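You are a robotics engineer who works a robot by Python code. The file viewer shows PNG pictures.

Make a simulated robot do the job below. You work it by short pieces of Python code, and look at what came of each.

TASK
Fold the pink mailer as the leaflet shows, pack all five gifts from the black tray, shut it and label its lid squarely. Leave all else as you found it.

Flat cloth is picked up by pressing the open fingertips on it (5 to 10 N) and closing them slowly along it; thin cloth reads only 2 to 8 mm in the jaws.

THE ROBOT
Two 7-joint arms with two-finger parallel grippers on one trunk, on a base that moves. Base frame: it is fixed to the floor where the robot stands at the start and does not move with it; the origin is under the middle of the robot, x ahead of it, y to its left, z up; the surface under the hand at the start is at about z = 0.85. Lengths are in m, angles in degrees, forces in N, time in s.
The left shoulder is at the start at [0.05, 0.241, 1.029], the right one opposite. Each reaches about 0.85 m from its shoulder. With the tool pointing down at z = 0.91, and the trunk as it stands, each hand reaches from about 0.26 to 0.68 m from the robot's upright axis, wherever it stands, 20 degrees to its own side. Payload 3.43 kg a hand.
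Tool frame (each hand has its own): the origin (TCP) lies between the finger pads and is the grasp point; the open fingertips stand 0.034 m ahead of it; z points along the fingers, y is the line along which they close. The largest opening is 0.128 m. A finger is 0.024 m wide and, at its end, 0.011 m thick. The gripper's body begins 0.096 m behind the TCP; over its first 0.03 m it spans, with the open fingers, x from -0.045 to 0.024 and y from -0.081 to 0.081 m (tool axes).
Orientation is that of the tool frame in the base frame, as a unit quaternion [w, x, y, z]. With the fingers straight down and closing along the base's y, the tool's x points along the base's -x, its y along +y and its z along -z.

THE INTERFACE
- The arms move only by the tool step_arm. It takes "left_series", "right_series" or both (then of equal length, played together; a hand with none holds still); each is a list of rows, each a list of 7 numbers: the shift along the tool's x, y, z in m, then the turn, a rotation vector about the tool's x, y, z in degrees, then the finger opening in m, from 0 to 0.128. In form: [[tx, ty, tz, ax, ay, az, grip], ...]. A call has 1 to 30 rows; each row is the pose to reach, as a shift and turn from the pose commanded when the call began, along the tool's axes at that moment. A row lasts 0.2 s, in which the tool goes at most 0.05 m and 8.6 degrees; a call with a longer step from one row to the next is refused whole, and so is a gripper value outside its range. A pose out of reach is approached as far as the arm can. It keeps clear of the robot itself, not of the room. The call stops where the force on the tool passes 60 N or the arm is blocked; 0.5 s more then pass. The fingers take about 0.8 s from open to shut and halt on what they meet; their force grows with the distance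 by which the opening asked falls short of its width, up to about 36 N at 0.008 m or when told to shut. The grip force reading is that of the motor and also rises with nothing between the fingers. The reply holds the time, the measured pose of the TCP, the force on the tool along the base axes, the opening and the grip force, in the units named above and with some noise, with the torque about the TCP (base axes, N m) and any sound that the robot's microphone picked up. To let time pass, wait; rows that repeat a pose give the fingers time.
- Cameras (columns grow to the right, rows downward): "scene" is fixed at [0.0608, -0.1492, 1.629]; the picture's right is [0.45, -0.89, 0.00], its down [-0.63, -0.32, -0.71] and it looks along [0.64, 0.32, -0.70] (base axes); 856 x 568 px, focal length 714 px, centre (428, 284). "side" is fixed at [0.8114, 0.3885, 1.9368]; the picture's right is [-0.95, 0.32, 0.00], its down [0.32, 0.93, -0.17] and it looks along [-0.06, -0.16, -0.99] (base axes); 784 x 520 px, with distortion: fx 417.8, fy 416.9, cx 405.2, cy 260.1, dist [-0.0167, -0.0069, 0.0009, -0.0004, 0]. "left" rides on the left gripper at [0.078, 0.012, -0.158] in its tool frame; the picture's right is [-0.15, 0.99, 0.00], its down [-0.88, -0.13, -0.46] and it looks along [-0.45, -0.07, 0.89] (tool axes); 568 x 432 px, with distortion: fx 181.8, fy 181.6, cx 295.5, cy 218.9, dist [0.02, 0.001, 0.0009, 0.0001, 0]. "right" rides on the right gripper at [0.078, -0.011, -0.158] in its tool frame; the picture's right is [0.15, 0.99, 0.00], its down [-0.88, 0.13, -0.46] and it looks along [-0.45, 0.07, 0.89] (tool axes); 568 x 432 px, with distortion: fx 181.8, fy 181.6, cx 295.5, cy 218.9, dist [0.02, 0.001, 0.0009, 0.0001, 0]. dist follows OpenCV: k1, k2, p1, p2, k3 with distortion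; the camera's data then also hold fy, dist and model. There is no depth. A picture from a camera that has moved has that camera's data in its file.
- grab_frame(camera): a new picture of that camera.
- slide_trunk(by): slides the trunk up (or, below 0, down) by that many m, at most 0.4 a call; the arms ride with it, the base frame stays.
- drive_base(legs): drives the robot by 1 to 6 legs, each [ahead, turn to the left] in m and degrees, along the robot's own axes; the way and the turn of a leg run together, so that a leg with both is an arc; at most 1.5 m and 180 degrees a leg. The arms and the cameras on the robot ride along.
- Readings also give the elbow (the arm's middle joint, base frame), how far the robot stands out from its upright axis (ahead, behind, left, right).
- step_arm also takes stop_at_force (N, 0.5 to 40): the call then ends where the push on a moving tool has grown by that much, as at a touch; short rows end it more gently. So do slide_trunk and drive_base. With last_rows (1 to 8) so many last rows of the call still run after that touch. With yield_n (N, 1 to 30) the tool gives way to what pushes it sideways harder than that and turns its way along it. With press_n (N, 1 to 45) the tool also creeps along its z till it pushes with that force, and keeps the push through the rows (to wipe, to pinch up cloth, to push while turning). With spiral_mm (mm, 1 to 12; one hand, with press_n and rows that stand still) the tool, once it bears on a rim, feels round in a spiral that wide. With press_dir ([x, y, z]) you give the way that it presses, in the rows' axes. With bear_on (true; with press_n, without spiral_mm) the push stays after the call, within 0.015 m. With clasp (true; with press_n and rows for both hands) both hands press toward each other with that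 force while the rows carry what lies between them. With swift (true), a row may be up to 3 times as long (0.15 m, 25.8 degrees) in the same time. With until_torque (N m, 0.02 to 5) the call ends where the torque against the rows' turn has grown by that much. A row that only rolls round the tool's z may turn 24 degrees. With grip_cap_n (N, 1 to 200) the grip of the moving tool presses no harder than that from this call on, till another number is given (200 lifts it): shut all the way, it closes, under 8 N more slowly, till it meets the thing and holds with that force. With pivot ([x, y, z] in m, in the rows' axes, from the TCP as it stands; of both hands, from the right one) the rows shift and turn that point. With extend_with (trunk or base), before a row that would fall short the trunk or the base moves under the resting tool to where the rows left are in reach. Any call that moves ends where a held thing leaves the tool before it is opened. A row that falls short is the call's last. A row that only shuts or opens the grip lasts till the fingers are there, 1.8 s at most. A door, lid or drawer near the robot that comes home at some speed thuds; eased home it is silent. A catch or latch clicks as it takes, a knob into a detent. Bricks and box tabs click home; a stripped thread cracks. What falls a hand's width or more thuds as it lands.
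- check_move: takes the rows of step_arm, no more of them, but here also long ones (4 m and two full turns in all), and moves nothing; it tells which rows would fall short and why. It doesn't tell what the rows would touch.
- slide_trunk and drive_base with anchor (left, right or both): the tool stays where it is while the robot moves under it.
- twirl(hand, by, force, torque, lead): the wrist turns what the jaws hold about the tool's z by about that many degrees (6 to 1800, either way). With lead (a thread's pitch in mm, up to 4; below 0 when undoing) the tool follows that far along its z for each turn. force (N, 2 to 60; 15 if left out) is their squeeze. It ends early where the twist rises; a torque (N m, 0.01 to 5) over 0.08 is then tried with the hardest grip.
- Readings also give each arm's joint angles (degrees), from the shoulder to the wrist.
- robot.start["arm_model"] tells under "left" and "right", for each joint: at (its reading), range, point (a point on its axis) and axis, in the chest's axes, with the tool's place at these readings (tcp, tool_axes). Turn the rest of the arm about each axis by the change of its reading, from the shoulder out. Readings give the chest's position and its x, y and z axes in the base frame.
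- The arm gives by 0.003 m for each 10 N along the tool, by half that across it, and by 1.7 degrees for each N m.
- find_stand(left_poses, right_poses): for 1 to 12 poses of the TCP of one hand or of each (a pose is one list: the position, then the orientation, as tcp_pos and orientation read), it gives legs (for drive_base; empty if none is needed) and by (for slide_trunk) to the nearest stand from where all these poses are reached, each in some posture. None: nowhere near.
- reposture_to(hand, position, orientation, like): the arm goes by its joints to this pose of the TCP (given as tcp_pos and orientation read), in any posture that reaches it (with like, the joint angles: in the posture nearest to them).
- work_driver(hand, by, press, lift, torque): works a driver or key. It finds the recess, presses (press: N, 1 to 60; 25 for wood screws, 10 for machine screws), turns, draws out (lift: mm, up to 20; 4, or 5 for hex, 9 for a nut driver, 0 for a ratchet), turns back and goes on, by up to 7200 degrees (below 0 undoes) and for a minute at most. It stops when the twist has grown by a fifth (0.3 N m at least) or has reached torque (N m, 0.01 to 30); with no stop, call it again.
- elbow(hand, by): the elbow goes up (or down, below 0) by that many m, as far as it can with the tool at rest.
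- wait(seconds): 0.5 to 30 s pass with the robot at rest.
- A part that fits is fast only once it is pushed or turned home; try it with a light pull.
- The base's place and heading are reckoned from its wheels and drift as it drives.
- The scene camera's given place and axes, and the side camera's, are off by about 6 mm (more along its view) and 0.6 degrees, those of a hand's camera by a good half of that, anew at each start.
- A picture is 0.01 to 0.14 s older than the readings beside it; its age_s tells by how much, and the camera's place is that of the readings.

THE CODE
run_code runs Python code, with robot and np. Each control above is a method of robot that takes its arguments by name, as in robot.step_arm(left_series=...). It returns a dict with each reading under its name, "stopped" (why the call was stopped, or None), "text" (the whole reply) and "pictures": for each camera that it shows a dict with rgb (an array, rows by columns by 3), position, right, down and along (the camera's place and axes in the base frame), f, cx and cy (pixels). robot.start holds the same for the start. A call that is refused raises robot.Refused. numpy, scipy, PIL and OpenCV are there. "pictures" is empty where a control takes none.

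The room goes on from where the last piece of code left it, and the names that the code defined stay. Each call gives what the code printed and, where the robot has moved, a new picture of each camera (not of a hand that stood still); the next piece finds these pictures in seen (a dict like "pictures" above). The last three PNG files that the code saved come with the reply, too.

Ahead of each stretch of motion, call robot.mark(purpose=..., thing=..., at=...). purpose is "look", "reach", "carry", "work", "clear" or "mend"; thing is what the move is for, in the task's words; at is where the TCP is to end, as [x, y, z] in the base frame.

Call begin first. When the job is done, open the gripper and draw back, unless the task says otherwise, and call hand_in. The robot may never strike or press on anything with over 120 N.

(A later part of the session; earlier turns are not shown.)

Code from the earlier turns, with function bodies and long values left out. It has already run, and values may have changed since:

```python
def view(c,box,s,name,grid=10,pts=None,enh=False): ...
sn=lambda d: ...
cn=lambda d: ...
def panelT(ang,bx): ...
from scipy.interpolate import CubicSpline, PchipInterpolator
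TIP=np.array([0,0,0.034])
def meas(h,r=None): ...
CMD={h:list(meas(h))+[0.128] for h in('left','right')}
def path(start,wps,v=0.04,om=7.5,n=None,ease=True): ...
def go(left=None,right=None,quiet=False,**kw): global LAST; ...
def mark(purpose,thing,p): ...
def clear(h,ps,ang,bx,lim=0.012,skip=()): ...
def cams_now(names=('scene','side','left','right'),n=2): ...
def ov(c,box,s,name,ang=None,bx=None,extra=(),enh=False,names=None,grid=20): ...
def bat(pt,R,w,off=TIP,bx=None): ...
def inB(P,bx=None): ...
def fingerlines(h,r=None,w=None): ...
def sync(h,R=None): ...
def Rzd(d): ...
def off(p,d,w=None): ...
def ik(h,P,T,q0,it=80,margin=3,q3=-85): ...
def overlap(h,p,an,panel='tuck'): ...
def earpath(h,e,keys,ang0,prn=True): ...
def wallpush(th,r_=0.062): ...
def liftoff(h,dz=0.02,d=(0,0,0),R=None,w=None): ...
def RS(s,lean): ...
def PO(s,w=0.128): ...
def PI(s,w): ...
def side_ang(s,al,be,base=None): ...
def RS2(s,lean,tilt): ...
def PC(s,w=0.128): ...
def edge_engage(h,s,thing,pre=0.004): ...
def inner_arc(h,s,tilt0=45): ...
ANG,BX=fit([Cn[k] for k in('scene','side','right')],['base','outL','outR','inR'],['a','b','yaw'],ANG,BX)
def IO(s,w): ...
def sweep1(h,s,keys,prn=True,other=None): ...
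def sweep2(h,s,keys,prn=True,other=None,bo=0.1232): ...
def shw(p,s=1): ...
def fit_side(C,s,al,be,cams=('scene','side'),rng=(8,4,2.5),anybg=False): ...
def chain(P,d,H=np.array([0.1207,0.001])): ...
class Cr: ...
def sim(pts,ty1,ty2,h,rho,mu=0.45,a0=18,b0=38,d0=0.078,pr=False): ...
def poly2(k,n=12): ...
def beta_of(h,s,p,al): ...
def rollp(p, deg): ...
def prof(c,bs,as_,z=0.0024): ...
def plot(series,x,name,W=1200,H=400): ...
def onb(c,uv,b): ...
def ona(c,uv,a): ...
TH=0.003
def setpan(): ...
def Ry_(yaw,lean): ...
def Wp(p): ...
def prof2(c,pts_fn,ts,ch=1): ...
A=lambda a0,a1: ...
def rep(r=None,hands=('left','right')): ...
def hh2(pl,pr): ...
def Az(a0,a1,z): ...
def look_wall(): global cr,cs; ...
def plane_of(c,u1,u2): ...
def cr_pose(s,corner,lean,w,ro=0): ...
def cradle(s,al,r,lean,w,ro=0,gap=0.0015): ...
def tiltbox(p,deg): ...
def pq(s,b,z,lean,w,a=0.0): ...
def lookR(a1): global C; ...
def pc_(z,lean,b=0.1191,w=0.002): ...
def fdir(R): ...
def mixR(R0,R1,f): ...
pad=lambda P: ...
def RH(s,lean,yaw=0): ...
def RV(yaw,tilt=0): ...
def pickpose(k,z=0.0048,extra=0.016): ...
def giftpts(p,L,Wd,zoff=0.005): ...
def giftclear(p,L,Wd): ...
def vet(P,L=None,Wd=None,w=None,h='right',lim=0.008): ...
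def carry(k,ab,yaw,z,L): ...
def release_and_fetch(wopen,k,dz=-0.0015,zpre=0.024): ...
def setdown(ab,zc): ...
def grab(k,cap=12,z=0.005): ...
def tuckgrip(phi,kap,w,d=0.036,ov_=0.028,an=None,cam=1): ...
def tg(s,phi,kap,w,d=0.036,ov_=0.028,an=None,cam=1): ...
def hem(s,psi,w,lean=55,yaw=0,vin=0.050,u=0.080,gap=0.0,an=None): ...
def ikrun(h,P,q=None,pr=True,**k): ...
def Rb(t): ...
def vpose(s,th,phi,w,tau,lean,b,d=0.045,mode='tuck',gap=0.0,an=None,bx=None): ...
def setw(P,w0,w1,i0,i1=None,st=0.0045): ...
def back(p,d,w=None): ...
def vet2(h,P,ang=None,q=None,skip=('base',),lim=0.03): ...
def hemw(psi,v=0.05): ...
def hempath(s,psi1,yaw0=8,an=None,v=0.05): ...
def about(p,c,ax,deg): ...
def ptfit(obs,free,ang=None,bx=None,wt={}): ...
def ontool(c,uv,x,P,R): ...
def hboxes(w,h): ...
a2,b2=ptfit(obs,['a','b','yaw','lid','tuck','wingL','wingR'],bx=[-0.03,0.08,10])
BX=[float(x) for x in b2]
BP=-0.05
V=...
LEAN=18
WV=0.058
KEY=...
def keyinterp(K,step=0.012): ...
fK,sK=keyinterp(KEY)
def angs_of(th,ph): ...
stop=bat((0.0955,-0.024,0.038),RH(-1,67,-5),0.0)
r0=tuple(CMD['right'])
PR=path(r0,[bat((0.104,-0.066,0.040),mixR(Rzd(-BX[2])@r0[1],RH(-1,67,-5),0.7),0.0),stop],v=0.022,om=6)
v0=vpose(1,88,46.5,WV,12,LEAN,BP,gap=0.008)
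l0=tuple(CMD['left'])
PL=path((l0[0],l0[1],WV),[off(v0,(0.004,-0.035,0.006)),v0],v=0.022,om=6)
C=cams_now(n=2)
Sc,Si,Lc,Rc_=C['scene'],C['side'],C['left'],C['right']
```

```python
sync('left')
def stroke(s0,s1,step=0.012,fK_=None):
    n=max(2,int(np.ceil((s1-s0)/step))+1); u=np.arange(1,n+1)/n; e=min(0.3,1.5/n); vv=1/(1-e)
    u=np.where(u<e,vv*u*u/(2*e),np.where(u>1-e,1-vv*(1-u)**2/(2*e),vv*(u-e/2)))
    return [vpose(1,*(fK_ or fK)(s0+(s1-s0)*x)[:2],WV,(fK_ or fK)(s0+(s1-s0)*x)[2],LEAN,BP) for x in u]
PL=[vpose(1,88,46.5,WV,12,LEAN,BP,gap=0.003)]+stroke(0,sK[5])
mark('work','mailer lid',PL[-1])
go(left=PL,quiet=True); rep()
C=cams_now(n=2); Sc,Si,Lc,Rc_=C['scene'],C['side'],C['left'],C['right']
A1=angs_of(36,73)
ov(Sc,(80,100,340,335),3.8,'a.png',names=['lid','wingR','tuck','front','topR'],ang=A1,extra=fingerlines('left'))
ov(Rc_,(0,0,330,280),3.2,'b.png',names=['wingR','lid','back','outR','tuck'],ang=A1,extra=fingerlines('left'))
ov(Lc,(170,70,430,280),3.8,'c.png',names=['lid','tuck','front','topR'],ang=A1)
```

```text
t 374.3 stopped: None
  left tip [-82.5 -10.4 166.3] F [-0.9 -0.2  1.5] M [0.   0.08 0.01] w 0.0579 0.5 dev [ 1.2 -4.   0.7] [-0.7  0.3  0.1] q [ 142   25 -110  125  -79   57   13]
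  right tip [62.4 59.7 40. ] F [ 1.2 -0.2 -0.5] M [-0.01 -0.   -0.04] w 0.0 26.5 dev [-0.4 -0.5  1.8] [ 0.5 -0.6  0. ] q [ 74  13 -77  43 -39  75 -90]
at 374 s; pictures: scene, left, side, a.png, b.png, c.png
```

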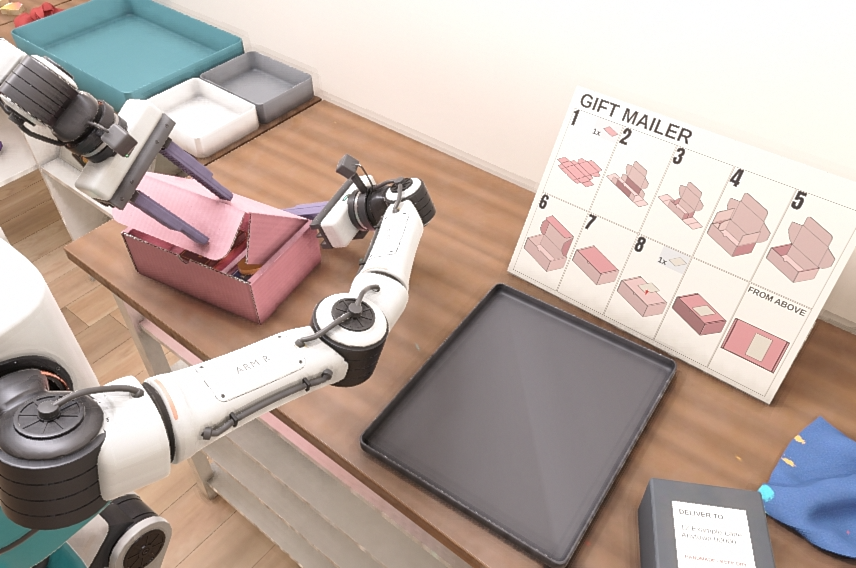

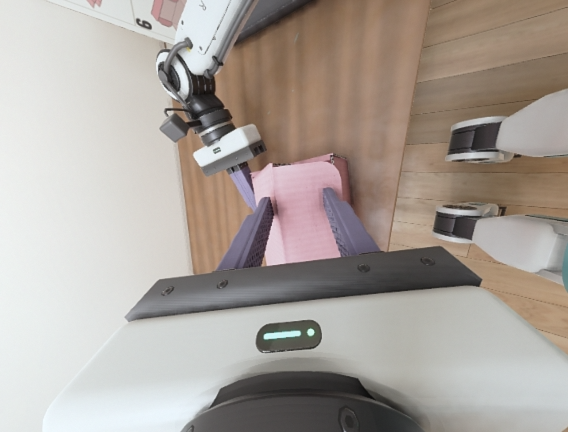

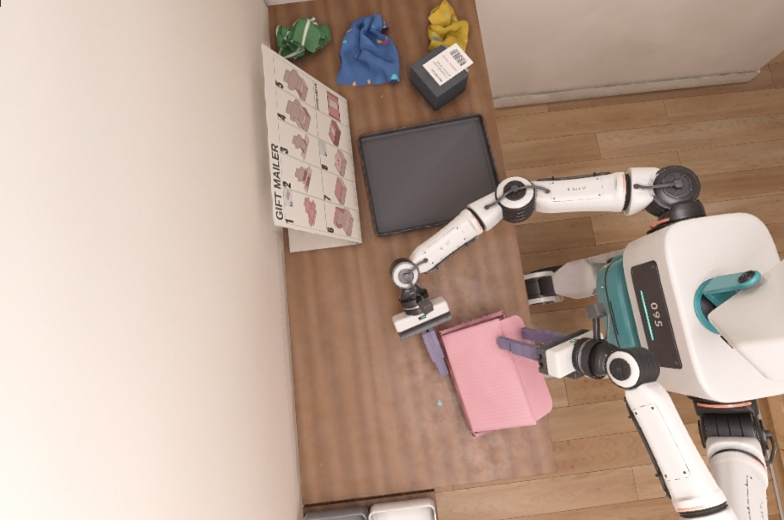

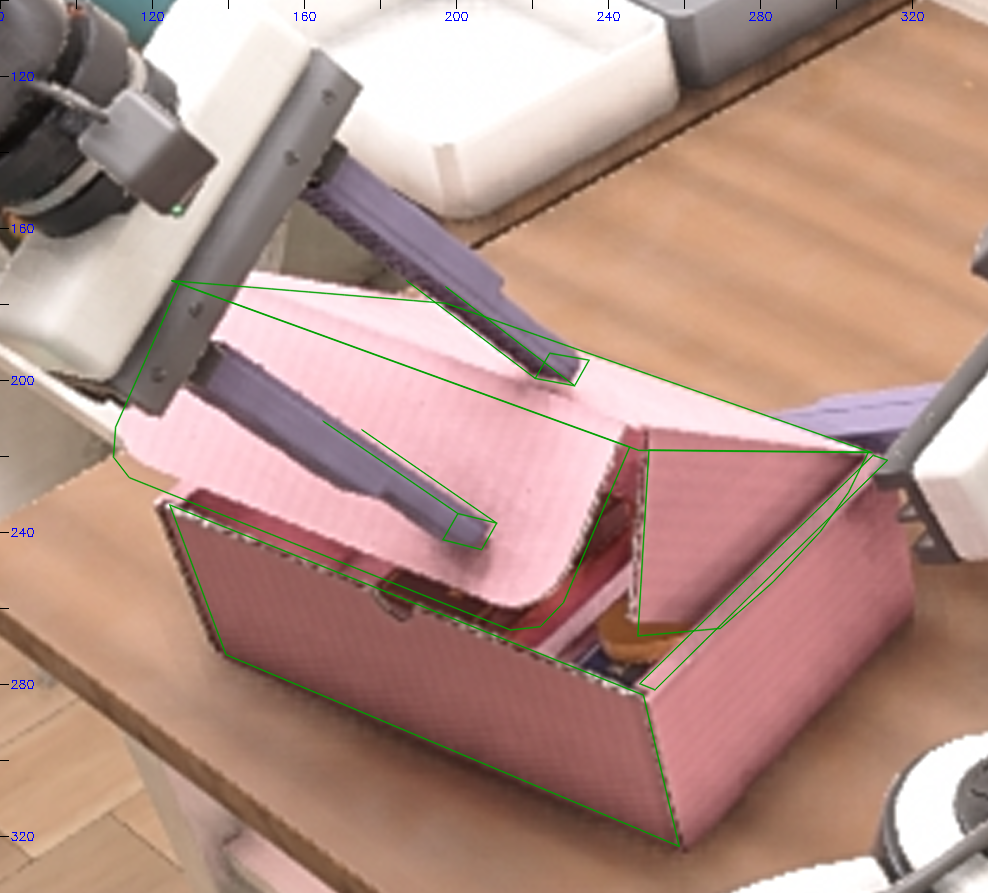

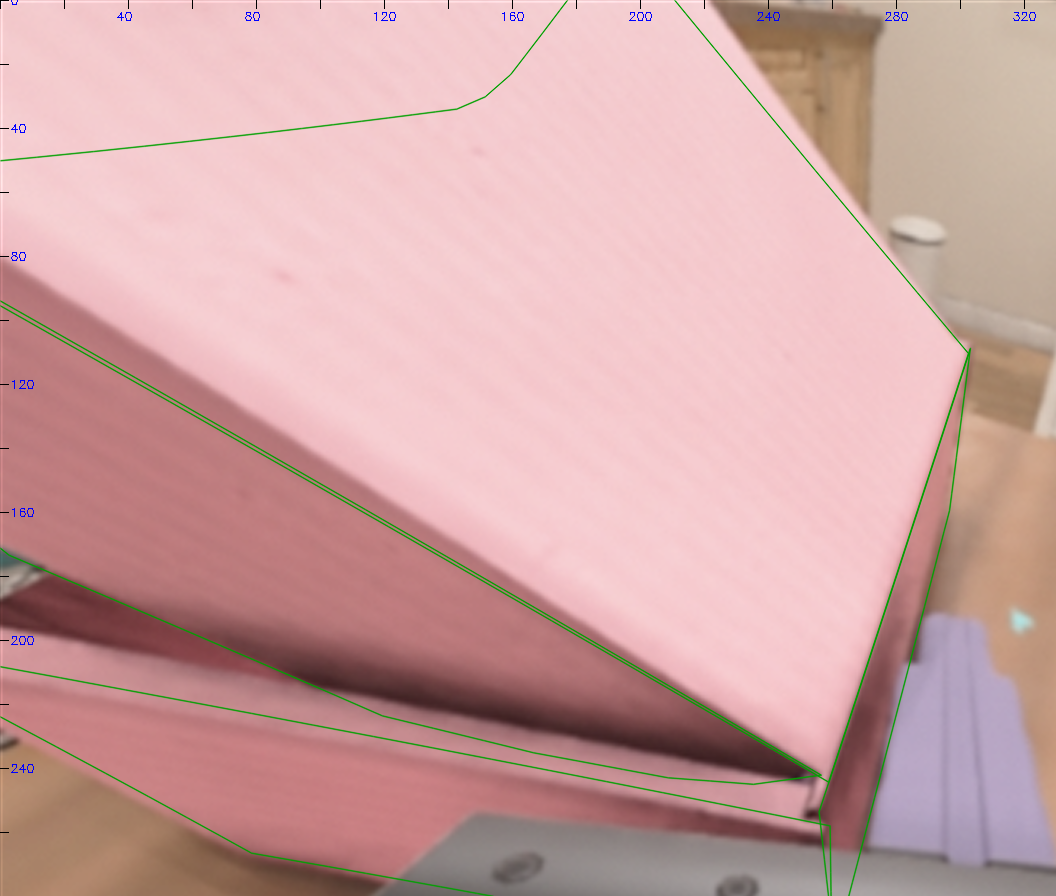

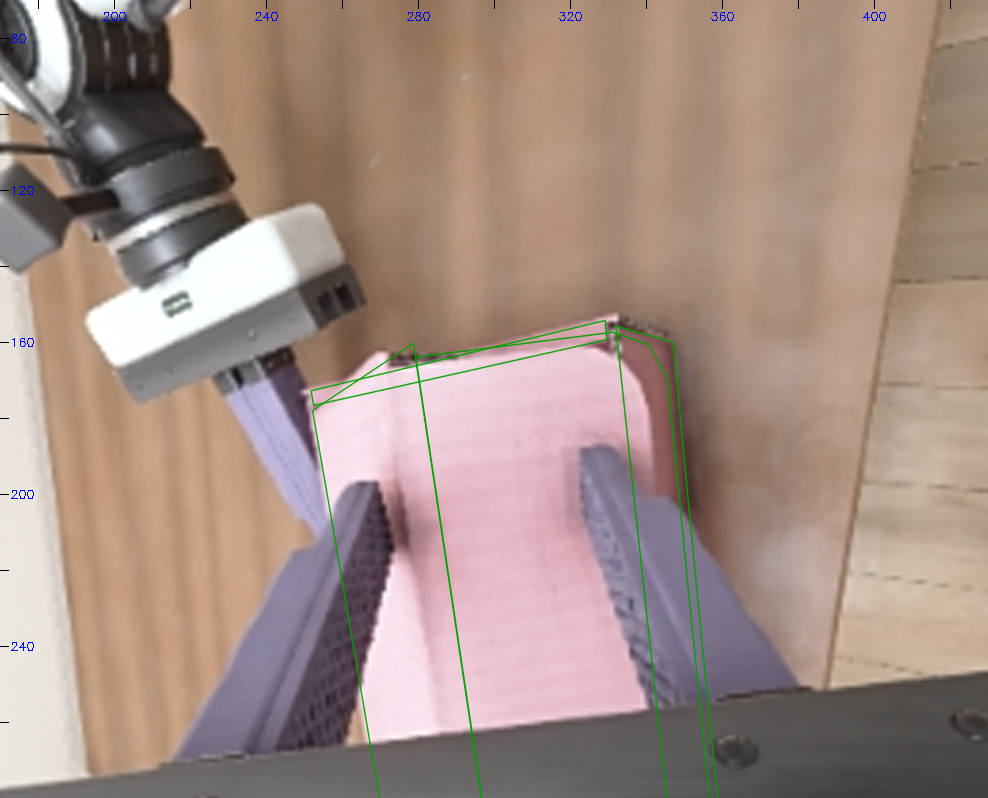

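```python
obs=[(Sc,'tuck',(0.3177,-0.109),(245.8,213.4)),(Sc,'wingR',(0.311,-0.1125),(250.5,213.4)),(Sc,'wingR',(0.2845,-0.1865),(246.6,263.2)),(Sc,'tuck',(0.394,-0.093),(212.9,259.5)),
(Lc,'lid',(0.3177,-0.113),(272,162.9)),(Lc,'tuck',(0.394,-0.093),(341,175))]
a2,b2=ptfit(obs,['lid','tuck'],ang=A1)
print('theta',88-a2['lid'],'phi',a2['tuck'])
ov(Si,(420,295,570,450),6,'a.png',names=['lid','tuck','topL','topR'],ang=a2)
view(Si,(440,390,560,450),8,'b.png')
ov(Sc,(100,160,330,335),4.4,'c.png',names=['lid','wingR','tuck','front','topR'],ang=a2)
P,R=meas('left'); T=panelT(a2,BX)
for nm,c in(('front inner',(-0.012,WV/2,0.034)),('front outer',(-0.012,WV/2+0.0107,0.034)),('rear inner',(-0.012,-WV/2,0.034))):
    X=P+R@c; print(nm,'tuck',(((X-T['tuck'][1])@T['tuck'][0]-[0.3177,0,0])*1e3).round(1),'lid',(((X-T['lid'][1])@T['lid'][0]-[0.3177,0,0])*1e3).round(1))
```

```text
ptfit {'lid': (49.2, 0.2), 'tuck': (72.5, 1.9)} 
res [[1.1, -1.2], [1.4, -0.1], [0.6, 0.2], [0.8, 0.1], [0.3, -2.3], [0.7, -5.3]]
theta 38.75535656312639 phi 72.45823947569711
front inner tuck [ 51.5 -54.6   1.9] lid [ 13.7 -54.6  49.7]
front outer tuck [ 62.2 -54.7   0.6] lid [ 18.1 -54.7  59.5]
rear inner tuck [ -6.  -54.3   9.2] lid [-10.5 -54.3  -3. ]
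at 374 s; pictures: a.png, b.png, c.png
```

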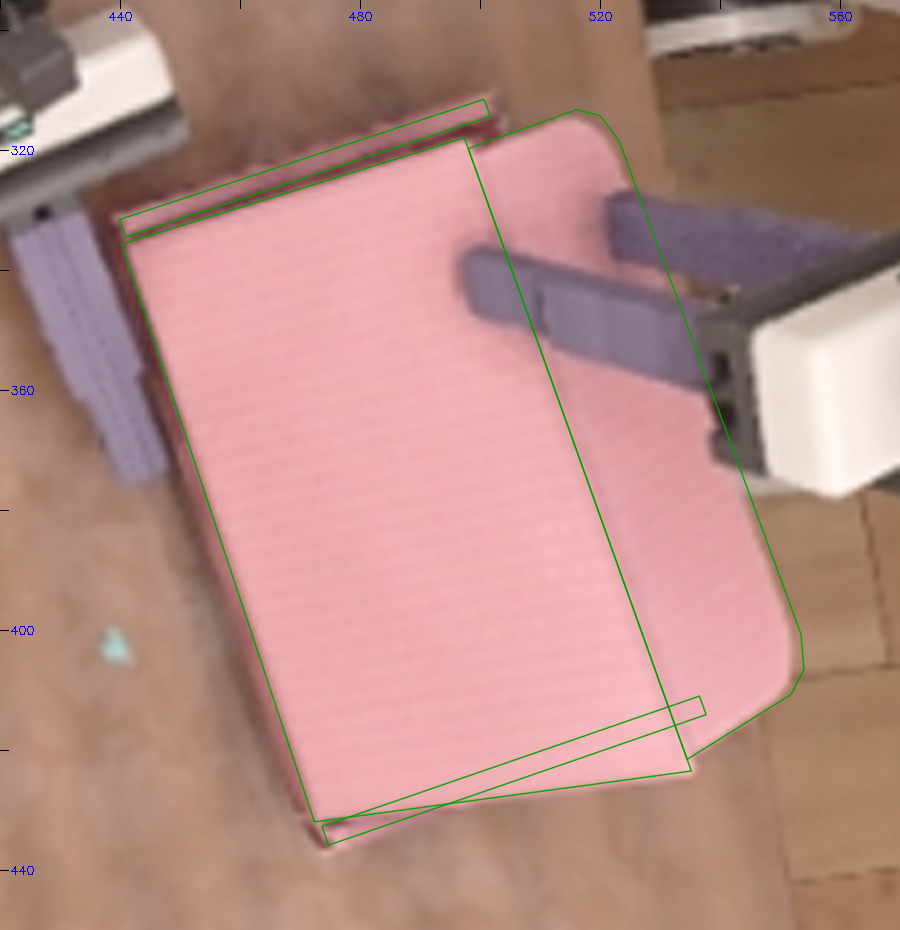

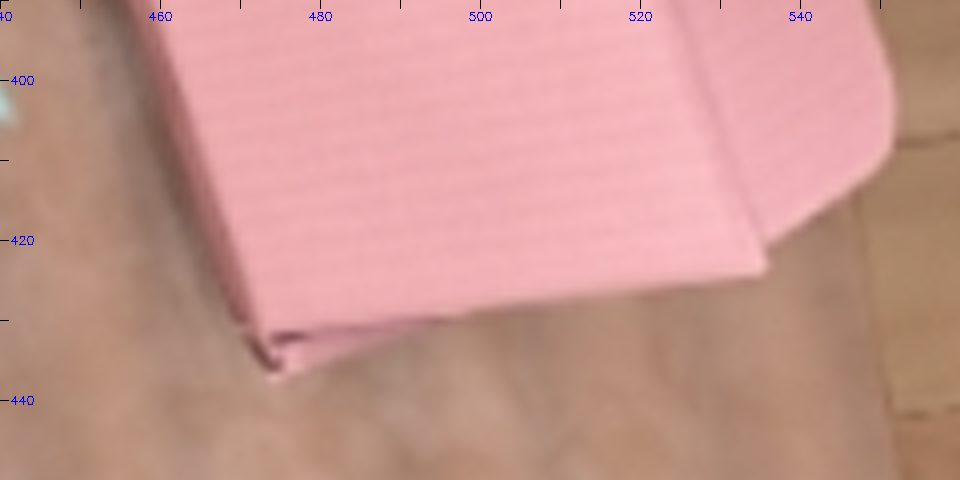

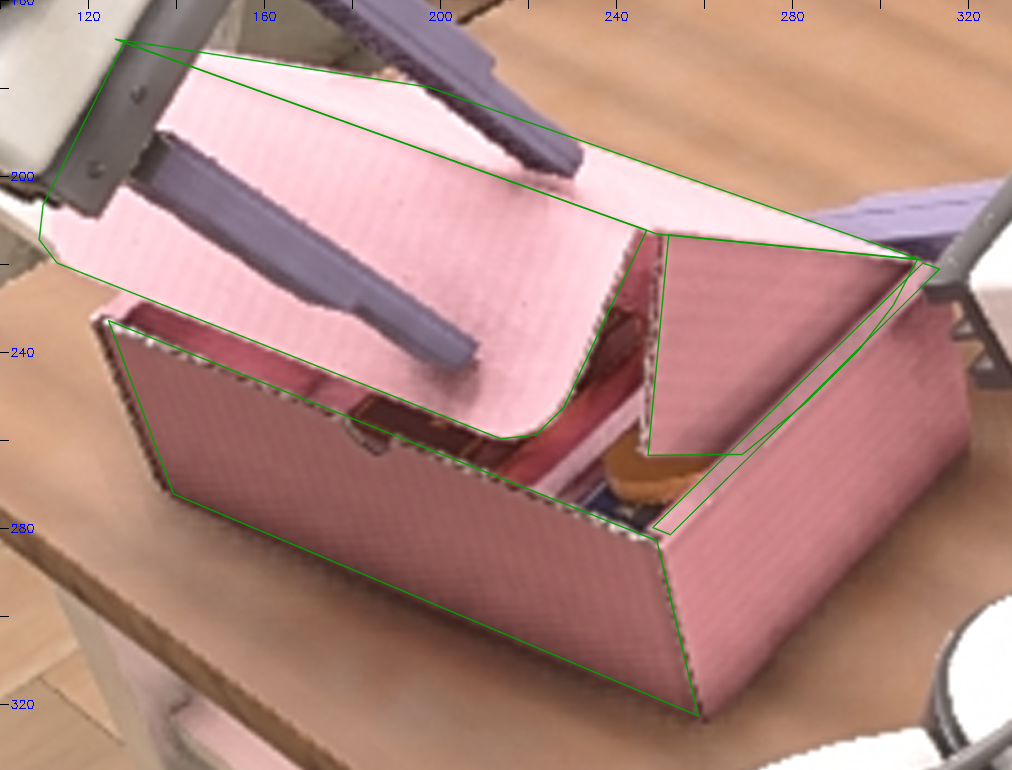

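```python
DD=0.0515; BP=-0.0545
sync('left')
cur=tuple(CMD['left'])
# pose that the model gives for the present state, to start from
best=min(((np.linalg.norm(vpose(1,th,ph,WV,27,LEAN,BP,d=DD)[0]-cur[0]),th,ph) for th in np.arange(35,42,0.2) for ph in np.arange(70,82,0.4)));print(best)
K2=[(37.6,80,27.5),(36.3,86,28),(35.2,92,28.5),(34.2,98,29),(33.3,103,29.5),(32.5,107.5,30),(31.9,110.5,30),(31.6,112,30)]
PL=[vpose(1,th,ph,WV,ta,LEAN,BP,d=DD) for th,ph,ta in K2]
for (th,ph,ta),p in zip(K2,PL):
    a=angs_of(th,ph); T=panelT(a,BX); X=p[0]+p[1]@(-0.012,-WV/2,0.034)
    print(th,ph,'tip',(inB(p[0]+p[1]@TIP)*1e3).round(1),'rear on lid',(((X-T['lid'][1])@T['lid'][0]-[0.3177,0,0])*1e3).round(1),'tucktip',(inB(T['tuck'][0]@[0.394,0,-TH/2]+T['tuck'][1])*1e3).round(1))
print((inB(cur[0]+cur[1]@TIP)*1e3).round(1)); q=ikrun('left',PL[-1:])
```

```text
(np.float64(0.000401662970967968), np.float64(38.800000000000054), np.float64(77.60000000000011))
37.6 80 tip [-59.8 -65.9 160.7] rear on lid [-14.  -54.5  -2.2] tucktip [-102.2   -0.   127.3]
36.3 86 tip [-57.5 -65.9 153.4] rear on lid [-20.1 -54.5  -1. ] tucktip [-97.4  -0.  117.6]
35.2 92 tip [-54.4 -65.9 147.2] rear on lid [-26.  -54.5  -0.5] tucktip [-91.7  -0.  109.4]
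34.2 98 tip [-50.7 -65.9 141.9] rear on lid [-31.8 -54.5  -0.6] tucktip [-85.2  -0.  102.4]
33.3 103 tip [-47.4 -65.9 137.9] rear on lid [-36.6 -54.5  -1.1] tucktip [-79.4  -0.   97.1]
32.5 107.5 tip [-44.3 -65.9 134.7] rear on lid [-40.8 -54.5  -1.9] tucktip [-73.9  -0.   93. ]
31.9 110.5 tip [-42.  -65.9 132.5] rear on lid [-43.9 -54.5  -2.4] tucktip [-70.2   0.   90.5]
31.6 112 tip [-40.8 -65.9 131.5] rear on lid [-45.5 -54.5  -2.7] tucktip [-68.2  -0.   89.3]
[-59.7 -65.5 165.5]
left 0 tip [-41. -66. 131.] err 0.0 0.0 q [ 107   28  -85  127 -104   83   16] elb [-179.  350.  342.]
at 374 s; pictures: none, as the robot has not moved
```

```python
mark('work','tuck flap of the mailer lid',PL[-1])
go(left=PL,quiet=True); rep()
C=cams_now(n=1); Sc,Si,Lc,Rc_=C['scene'],C['side'],C['left'],C['right']
A1=angs_of(31.6,110)
ov(Sc,(100,160,330,335),4.4,'a.png',names=['lid','wingR','tuck','front','topR'],ang=A1)
view(Sc,(170,200,290,310),8,'b.png')
ov(Lc,(230,130,390,270),6,'c.png',names=['lid','tuck','front','topR'],ang=A1)
```

```text
t 376.2 stopped: None
  left tip [-67.1  -7.9 131.6] F [-3.1 -0.   2.9] M [ 0.02  0.15 -0.01] w 0.058 1.0 dev [-1.9 -0.6 -1.5] [-0.7  0.4 -0.4] q [ 140   23 -116  127  -91   52   20]
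  right tip [63.9 59.  39.9] F [ 2.8 -0.9  0. ] M [0.01 0.02 0.03] w 0.0 26.5 dev [-0.5 -0.7  1.7] [ 0.5 -0.6  0. ] q [ 74  13 -77  42 -39  75 -90]
at 376 s; pictures: scene, left, side, a.png, b.png, c.png
```

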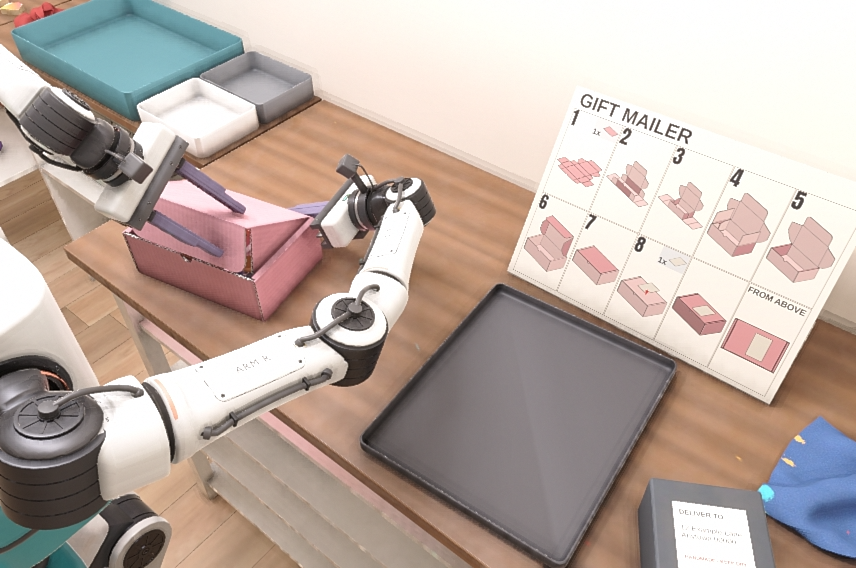

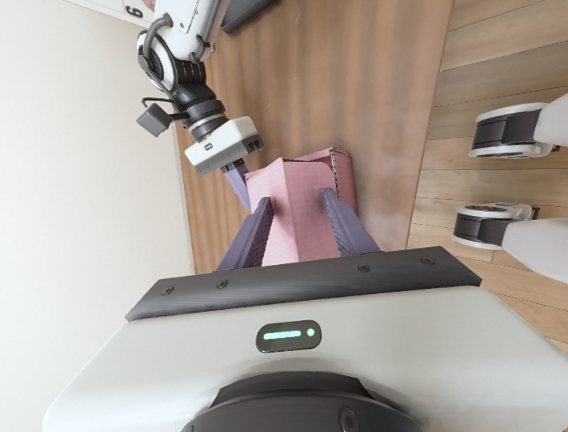

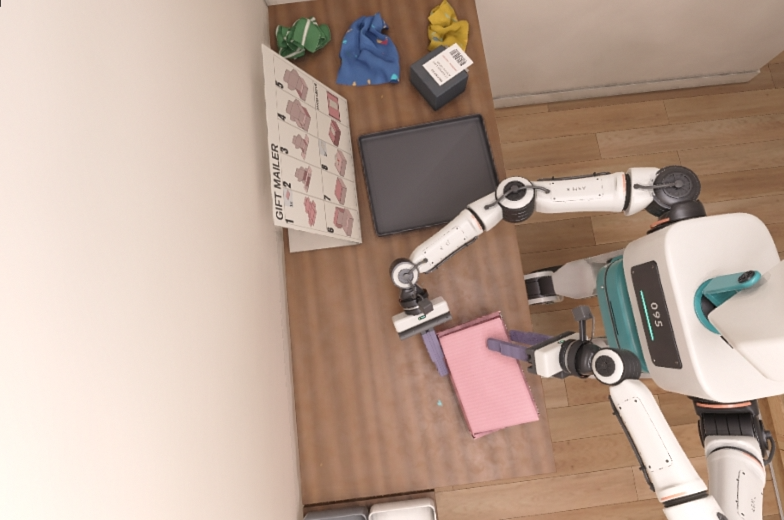

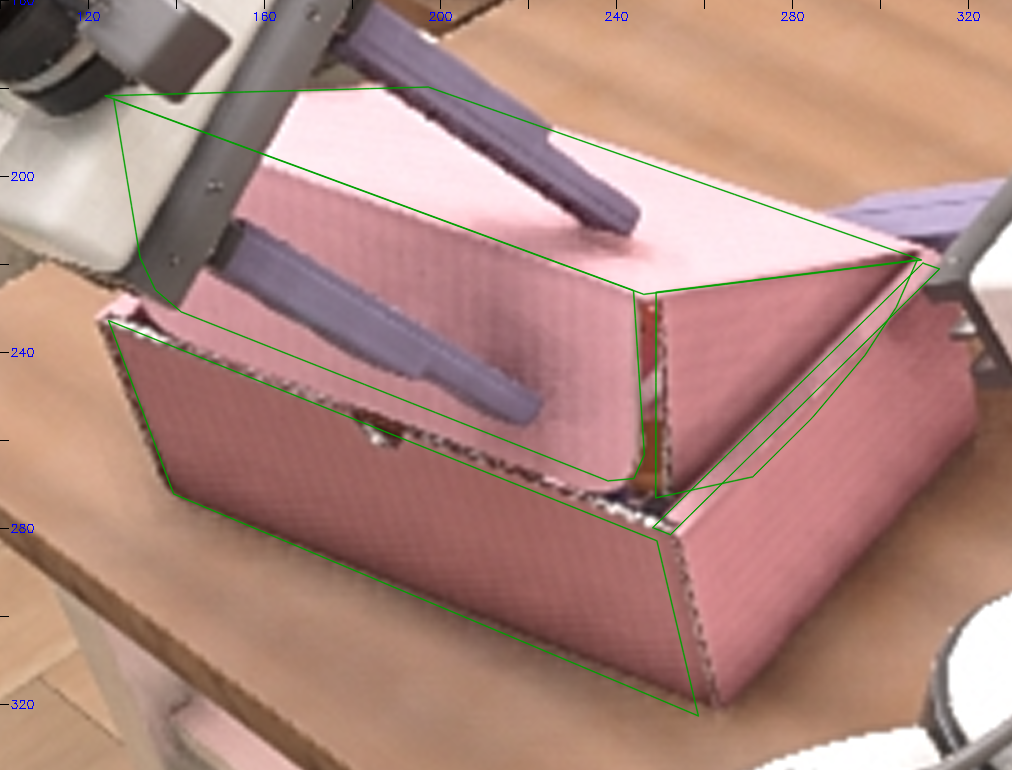

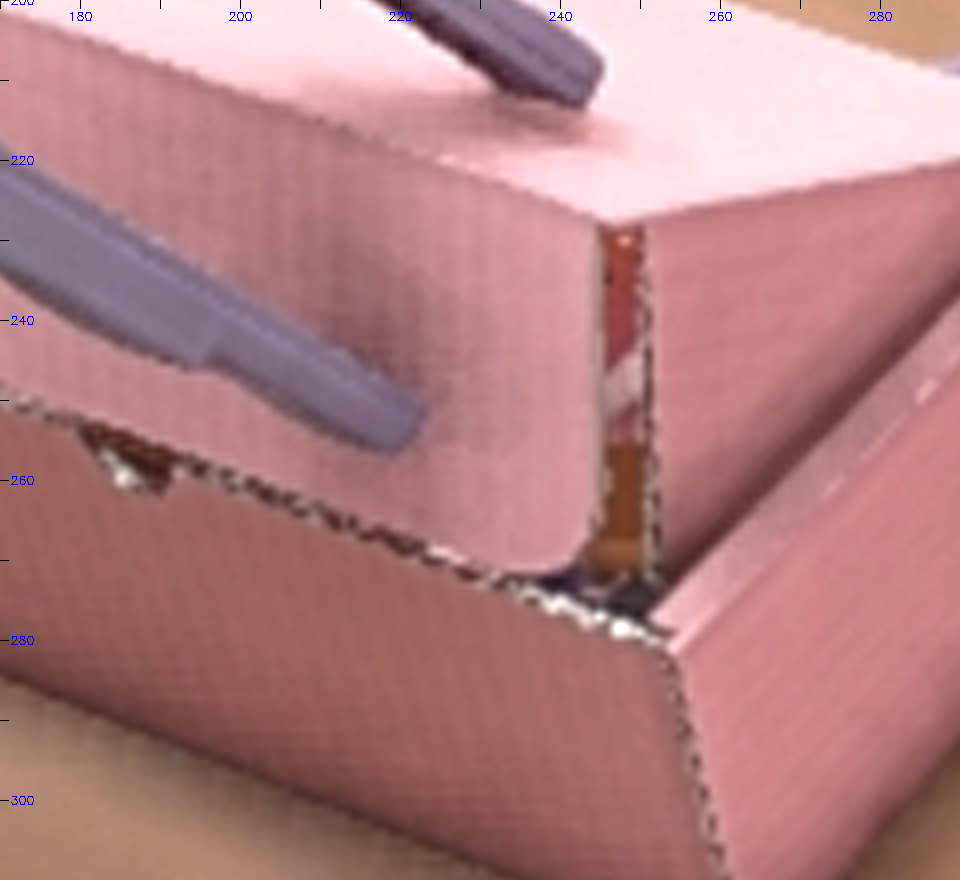

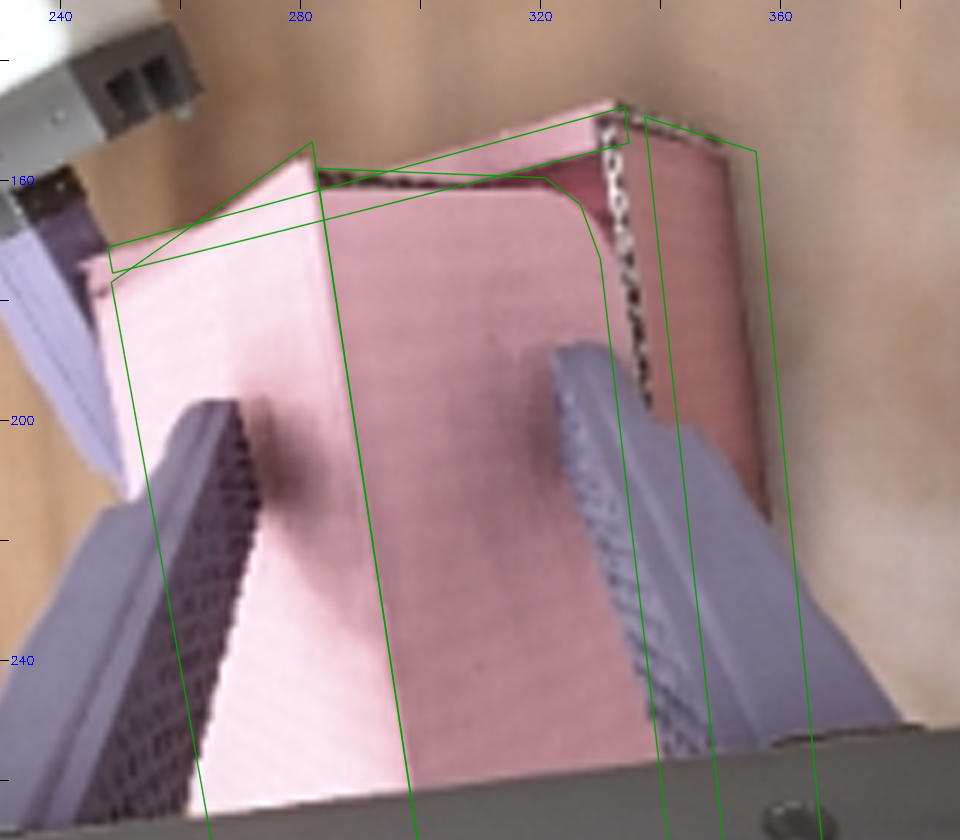

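```python
obs=[(Sc,'front',(-0.1625,-0.1195),(254,281)),(Sc,'base',(-0.081,-0.1223),(263.6,320.2)),(Sc,'outL',(-0.081,0.2047),(123.2,232)),(Sc,'base',(-0.081,0.1223),(139.1,272)),
(Sc,'tuck',(0.3177,-0.1065),(244.6,228.8)),(Sc,'wingR',(0.311,-0.1125),(250.8,228.8)),(Sc,'tuck',(0.394,-0.091),(235,271.2)),(Sc,'tuck',(0.378,-0.1065),(244.8,263)),
(Lc,'front',(-0.1625,-0.1195),(330.8,150)),(Lc,'front',(-0.081,-0.1195),(351,156.7)),(Lc,'back',(0.1625,-0.1195),(245.5,177.5)),(Lc,'lid',(0.3177,-0.113),(281,156.4)),(Lc,'tuck',(0.378,-0.1065),(322,161.7))]
a2,b2=ptfit(obs,['a','b','yaw','lid','tuck'],ang=A1)
print('theta',88-a2['lid'],'phi',a2['tuck'])
T=panelT(a2,b2); print('tuck tip outer',(inB(T['tuck'][0]@[0.394,0,-TH/2]+T['tuck'][1],b2)*1e3).round(1),'front wall top inner',(inB(T['front'][0]@[-0.1625,0,TH/2]+T['front'][1],b2)*1e3).round(1))
P,R=meas('left')
for nm,c in(('front inner',(-0.012,WV/2,0.034)),('front outer',(-0.012,WV/2+0.0107,0.034)),('rear inner',(-0.012,-WV/2,0.034))):
    X=P+R@c; print(nm,(inB(X,b2)*1e3).round(1),'tuck',(((X-T['tuck'][1])@T['tuck'][0]-[0.3177,0,0])*1e3).round(1),'lid',(((X-T['lid'][1])@T['lid'][0]-[0.3177,0,0])*1e3).round(1))
ov(Sc,(170,200,290,310),8,'a.png',names=['lid','wingR','tuck','front'],ang=a2,bx=b2)
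ov(Lc,(230,130,390,270),6,'b.png',names=['lid','tuck','front','topR'],ang=a2,bx=b2)
ov(Si,(420,295,570,450),6,'c.png',names=['lid','front','topR'],ang=a2,bx=b2)
```

```text
ptfit {'a': (-32.0, 0.8), 'b': (68.6, 0.6), 'yaw': (12.6, 0.4), 'lid': (58.6, 0.4), 'tuck': (103.1, 1.4)} 
res [[-1.3, -1.6], [-0.1, -0.4], [-0.5, 0.2], [-0.7, -0.5], [0.2, -2.5], [0.6, -1.9], [1.5, 0.3], [0.4, 1.8], [0.5, 1.0], [-0.1, -0.5], [-0.4, -0.8], [0.3, -0.6], [0.7, 0.2]]
theta 29.44467009157087 phi 103.05120547163585
tuck tip outer [-80.    0.   86.5] front wall top inner [-78.1   0.   83. ]
front inner [-74.  -54.9 113.9] tuck [ 48.3 -54.9  -3.5] lid [ -7.5 -54.9  47.8]
front outer [-83.3 -54.6 108.7] tuck [ 55.9 -54.6 -10.9] lid [ -2.  -54.6  57. ]
rear inner [-23.5 -56.5 142.5] tuck [  6.6 -56.5  36.8] lid [-37.4 -56.5  -1.9]
at 376 s; pictures: a.png, b.png, c.png
```

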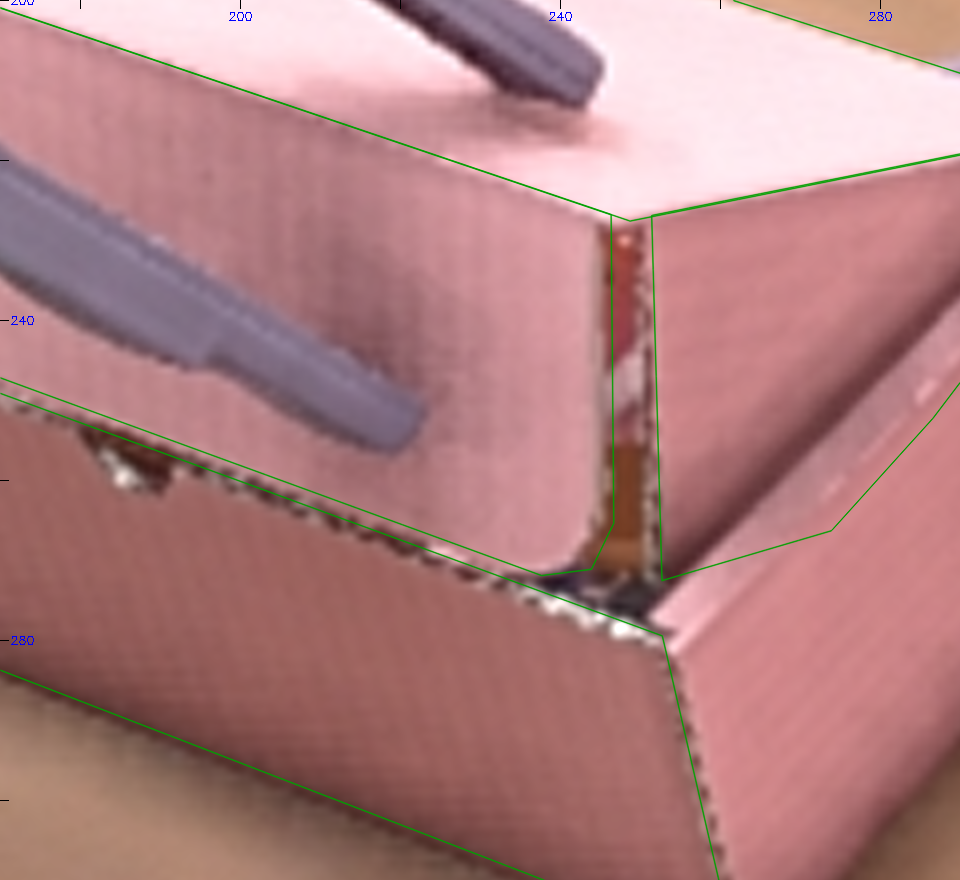

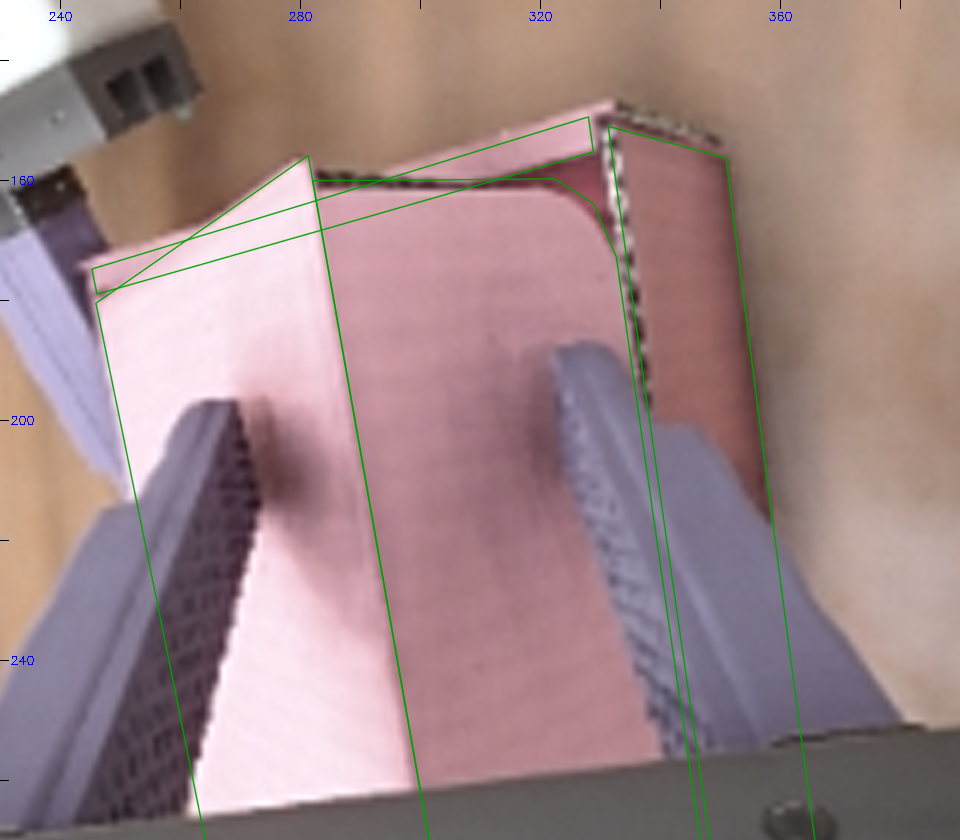

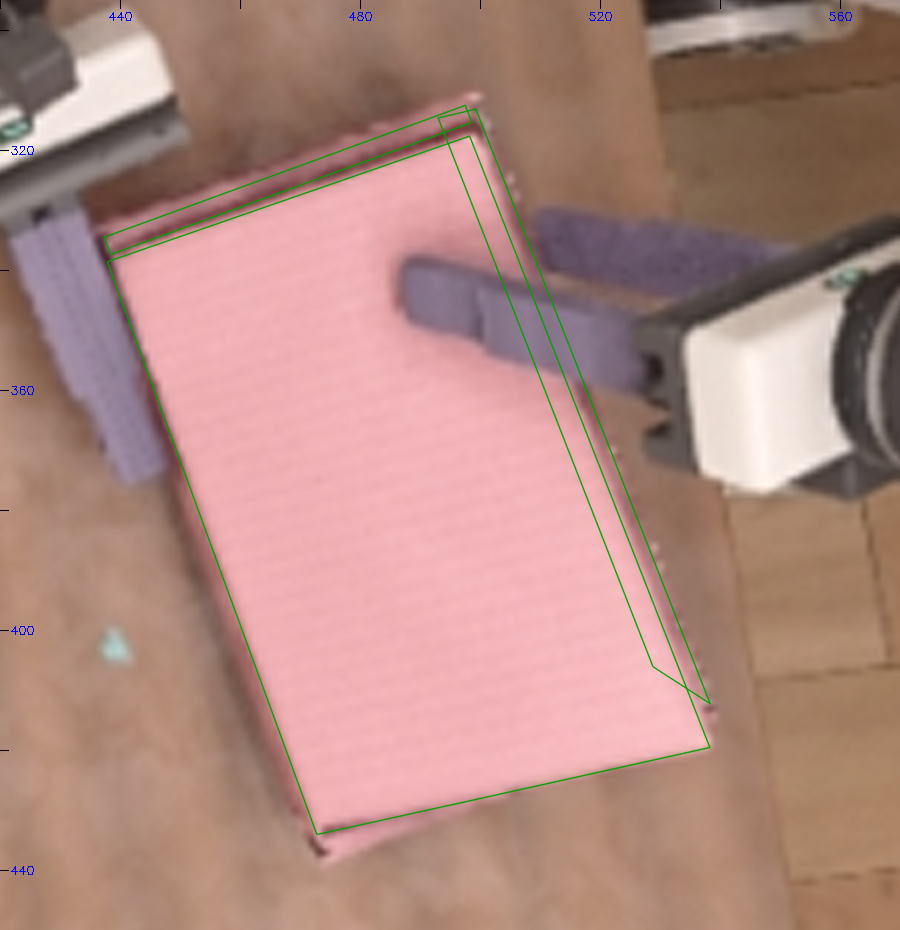

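```python
BX=[float(x) for x in b2]
cur=tuple(CMD['left']); DD=0.049
def vrel(th,ph): 
    a=angs_of(th,ph); T=panelT(a,BX)['tuck']; return T[0]@[0.3177+DD,BP,-TH/2]+T[1]
X0=vrel(29.4,103)
K3=[(30.0,106),(30.2,109),(29.6,111),(28.2,111),(26.6,110),(25.2,108.8),(24.2,107.8)]
PL=[(cur[0]+vrel(th,ph)-X0,cur[1],WV) for th,ph in K3]
P,R=meas('left')
for (th,ph),p in zip(K3,PL):
    T=panelT(angs_of(th,ph),BX); d=p[0]-cur[0]; X=P+d+R@(-0.012,-WV/2,0.034)
    print(th,ph,'d',(d@Rzd(BX[2])*1e3).round(1),'rear on lid',(((X-T['lid'][1])@T['lid'][0]-[0.3177,0,0])*1e3).round(1),'tucktip',(inB(T['tuck'][0]@[0.394,0,-TH/2]+T['tuck'][1])*1e3).round(1),'front outer',(inB(P+d+R@(-0.012,WV/2+0.0107,0.034))*1e3).round(1))
mark('work','tuck flap of the mailer lid',PL[-1])
go(left=PL,quiet=True,stop_at_force=8); rep()
C=cams_now(n=1); Sc,Si,Lc,Rc_=C['scene'],C['side'],C['left'],C['right']
A1=angs_of(24.2,107.8)
view(Sc,(110,190,300,320),5.4,'b.png')
ov(Lc,(230,130,390,270),6,'c.png',names=['lid','tuck','front','topR'],ang=A1)
```

```text
30.0 106 d [2.8 0.  0.8] rear on lid [-39.3 -56.5  -2.8] tucktip [-76.2   0.   86.9] front outer [-80.5 -54.6 109.5]
30.2 109 d [5.4 0.  0.7] rear on lid [-41.6 -56.5  -3.6] tucktip [-72.3   0.   86.5] front outer [-77.9 -54.6 109.4]
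29.6 111 d [ 6.7 -0.  -1.2] rear on lid [-43.8 -56.5  -3.9] tucktip [-69.7   0.   84.4] front outer [-76.6 -54.6 107.5]
28.2 111 d [ 6.1  0.  -4.7] rear on lid [-45.  -56.5  -3.2] tucktip [-69.7   0.   80.8] front outer [-77.2 -54.6 104. ]
26.6 110 d [ 4.6 -0.  -8.6] rear on lid [-45.6 -56.5  -2.1] tucktip [-70.9  -0.   76.8] front outer [-78.7 -54.6 100.1]
25.2 108.8 d [  3.1  -0.  -12.1] rear on lid [-45.8 -56.5  -1. ] tucktip [-72.3  -0.   73.4] front outer [-80.2 -54.6  96.6]
24.2 107.8 d [  2.   -0.  -14.5] rear on lid [-45.8 -56.5  -0.2] tucktip [-73.4  -0.   70.9] front outer [-81.3 -54.6  94.2]
t 378.0 stopped: None
  left tip [-61.4  -5.4 117.8] F [-3.3 -1.   2.7] M [-0.06  0.01  0.04] w 0.0587 2.7 dev [ 1.8  2.  -0.7] [-0.8 -0.1 -0.2] q [ 138   22 -117  128  -95   51   23]
  right tip [63.9 59.  39.9] F [ 2.5  0.3 -0.3] M [-0.02  0.07  0.03] w 0.0 26.2 dev [-0.3 -1.4  1.9] [ 0.5 -0.6  0. ] q [ 74  13 -77  42 -39  75 -90]
at 378 s; pictures: scene, left, side, b.png, c.png
```

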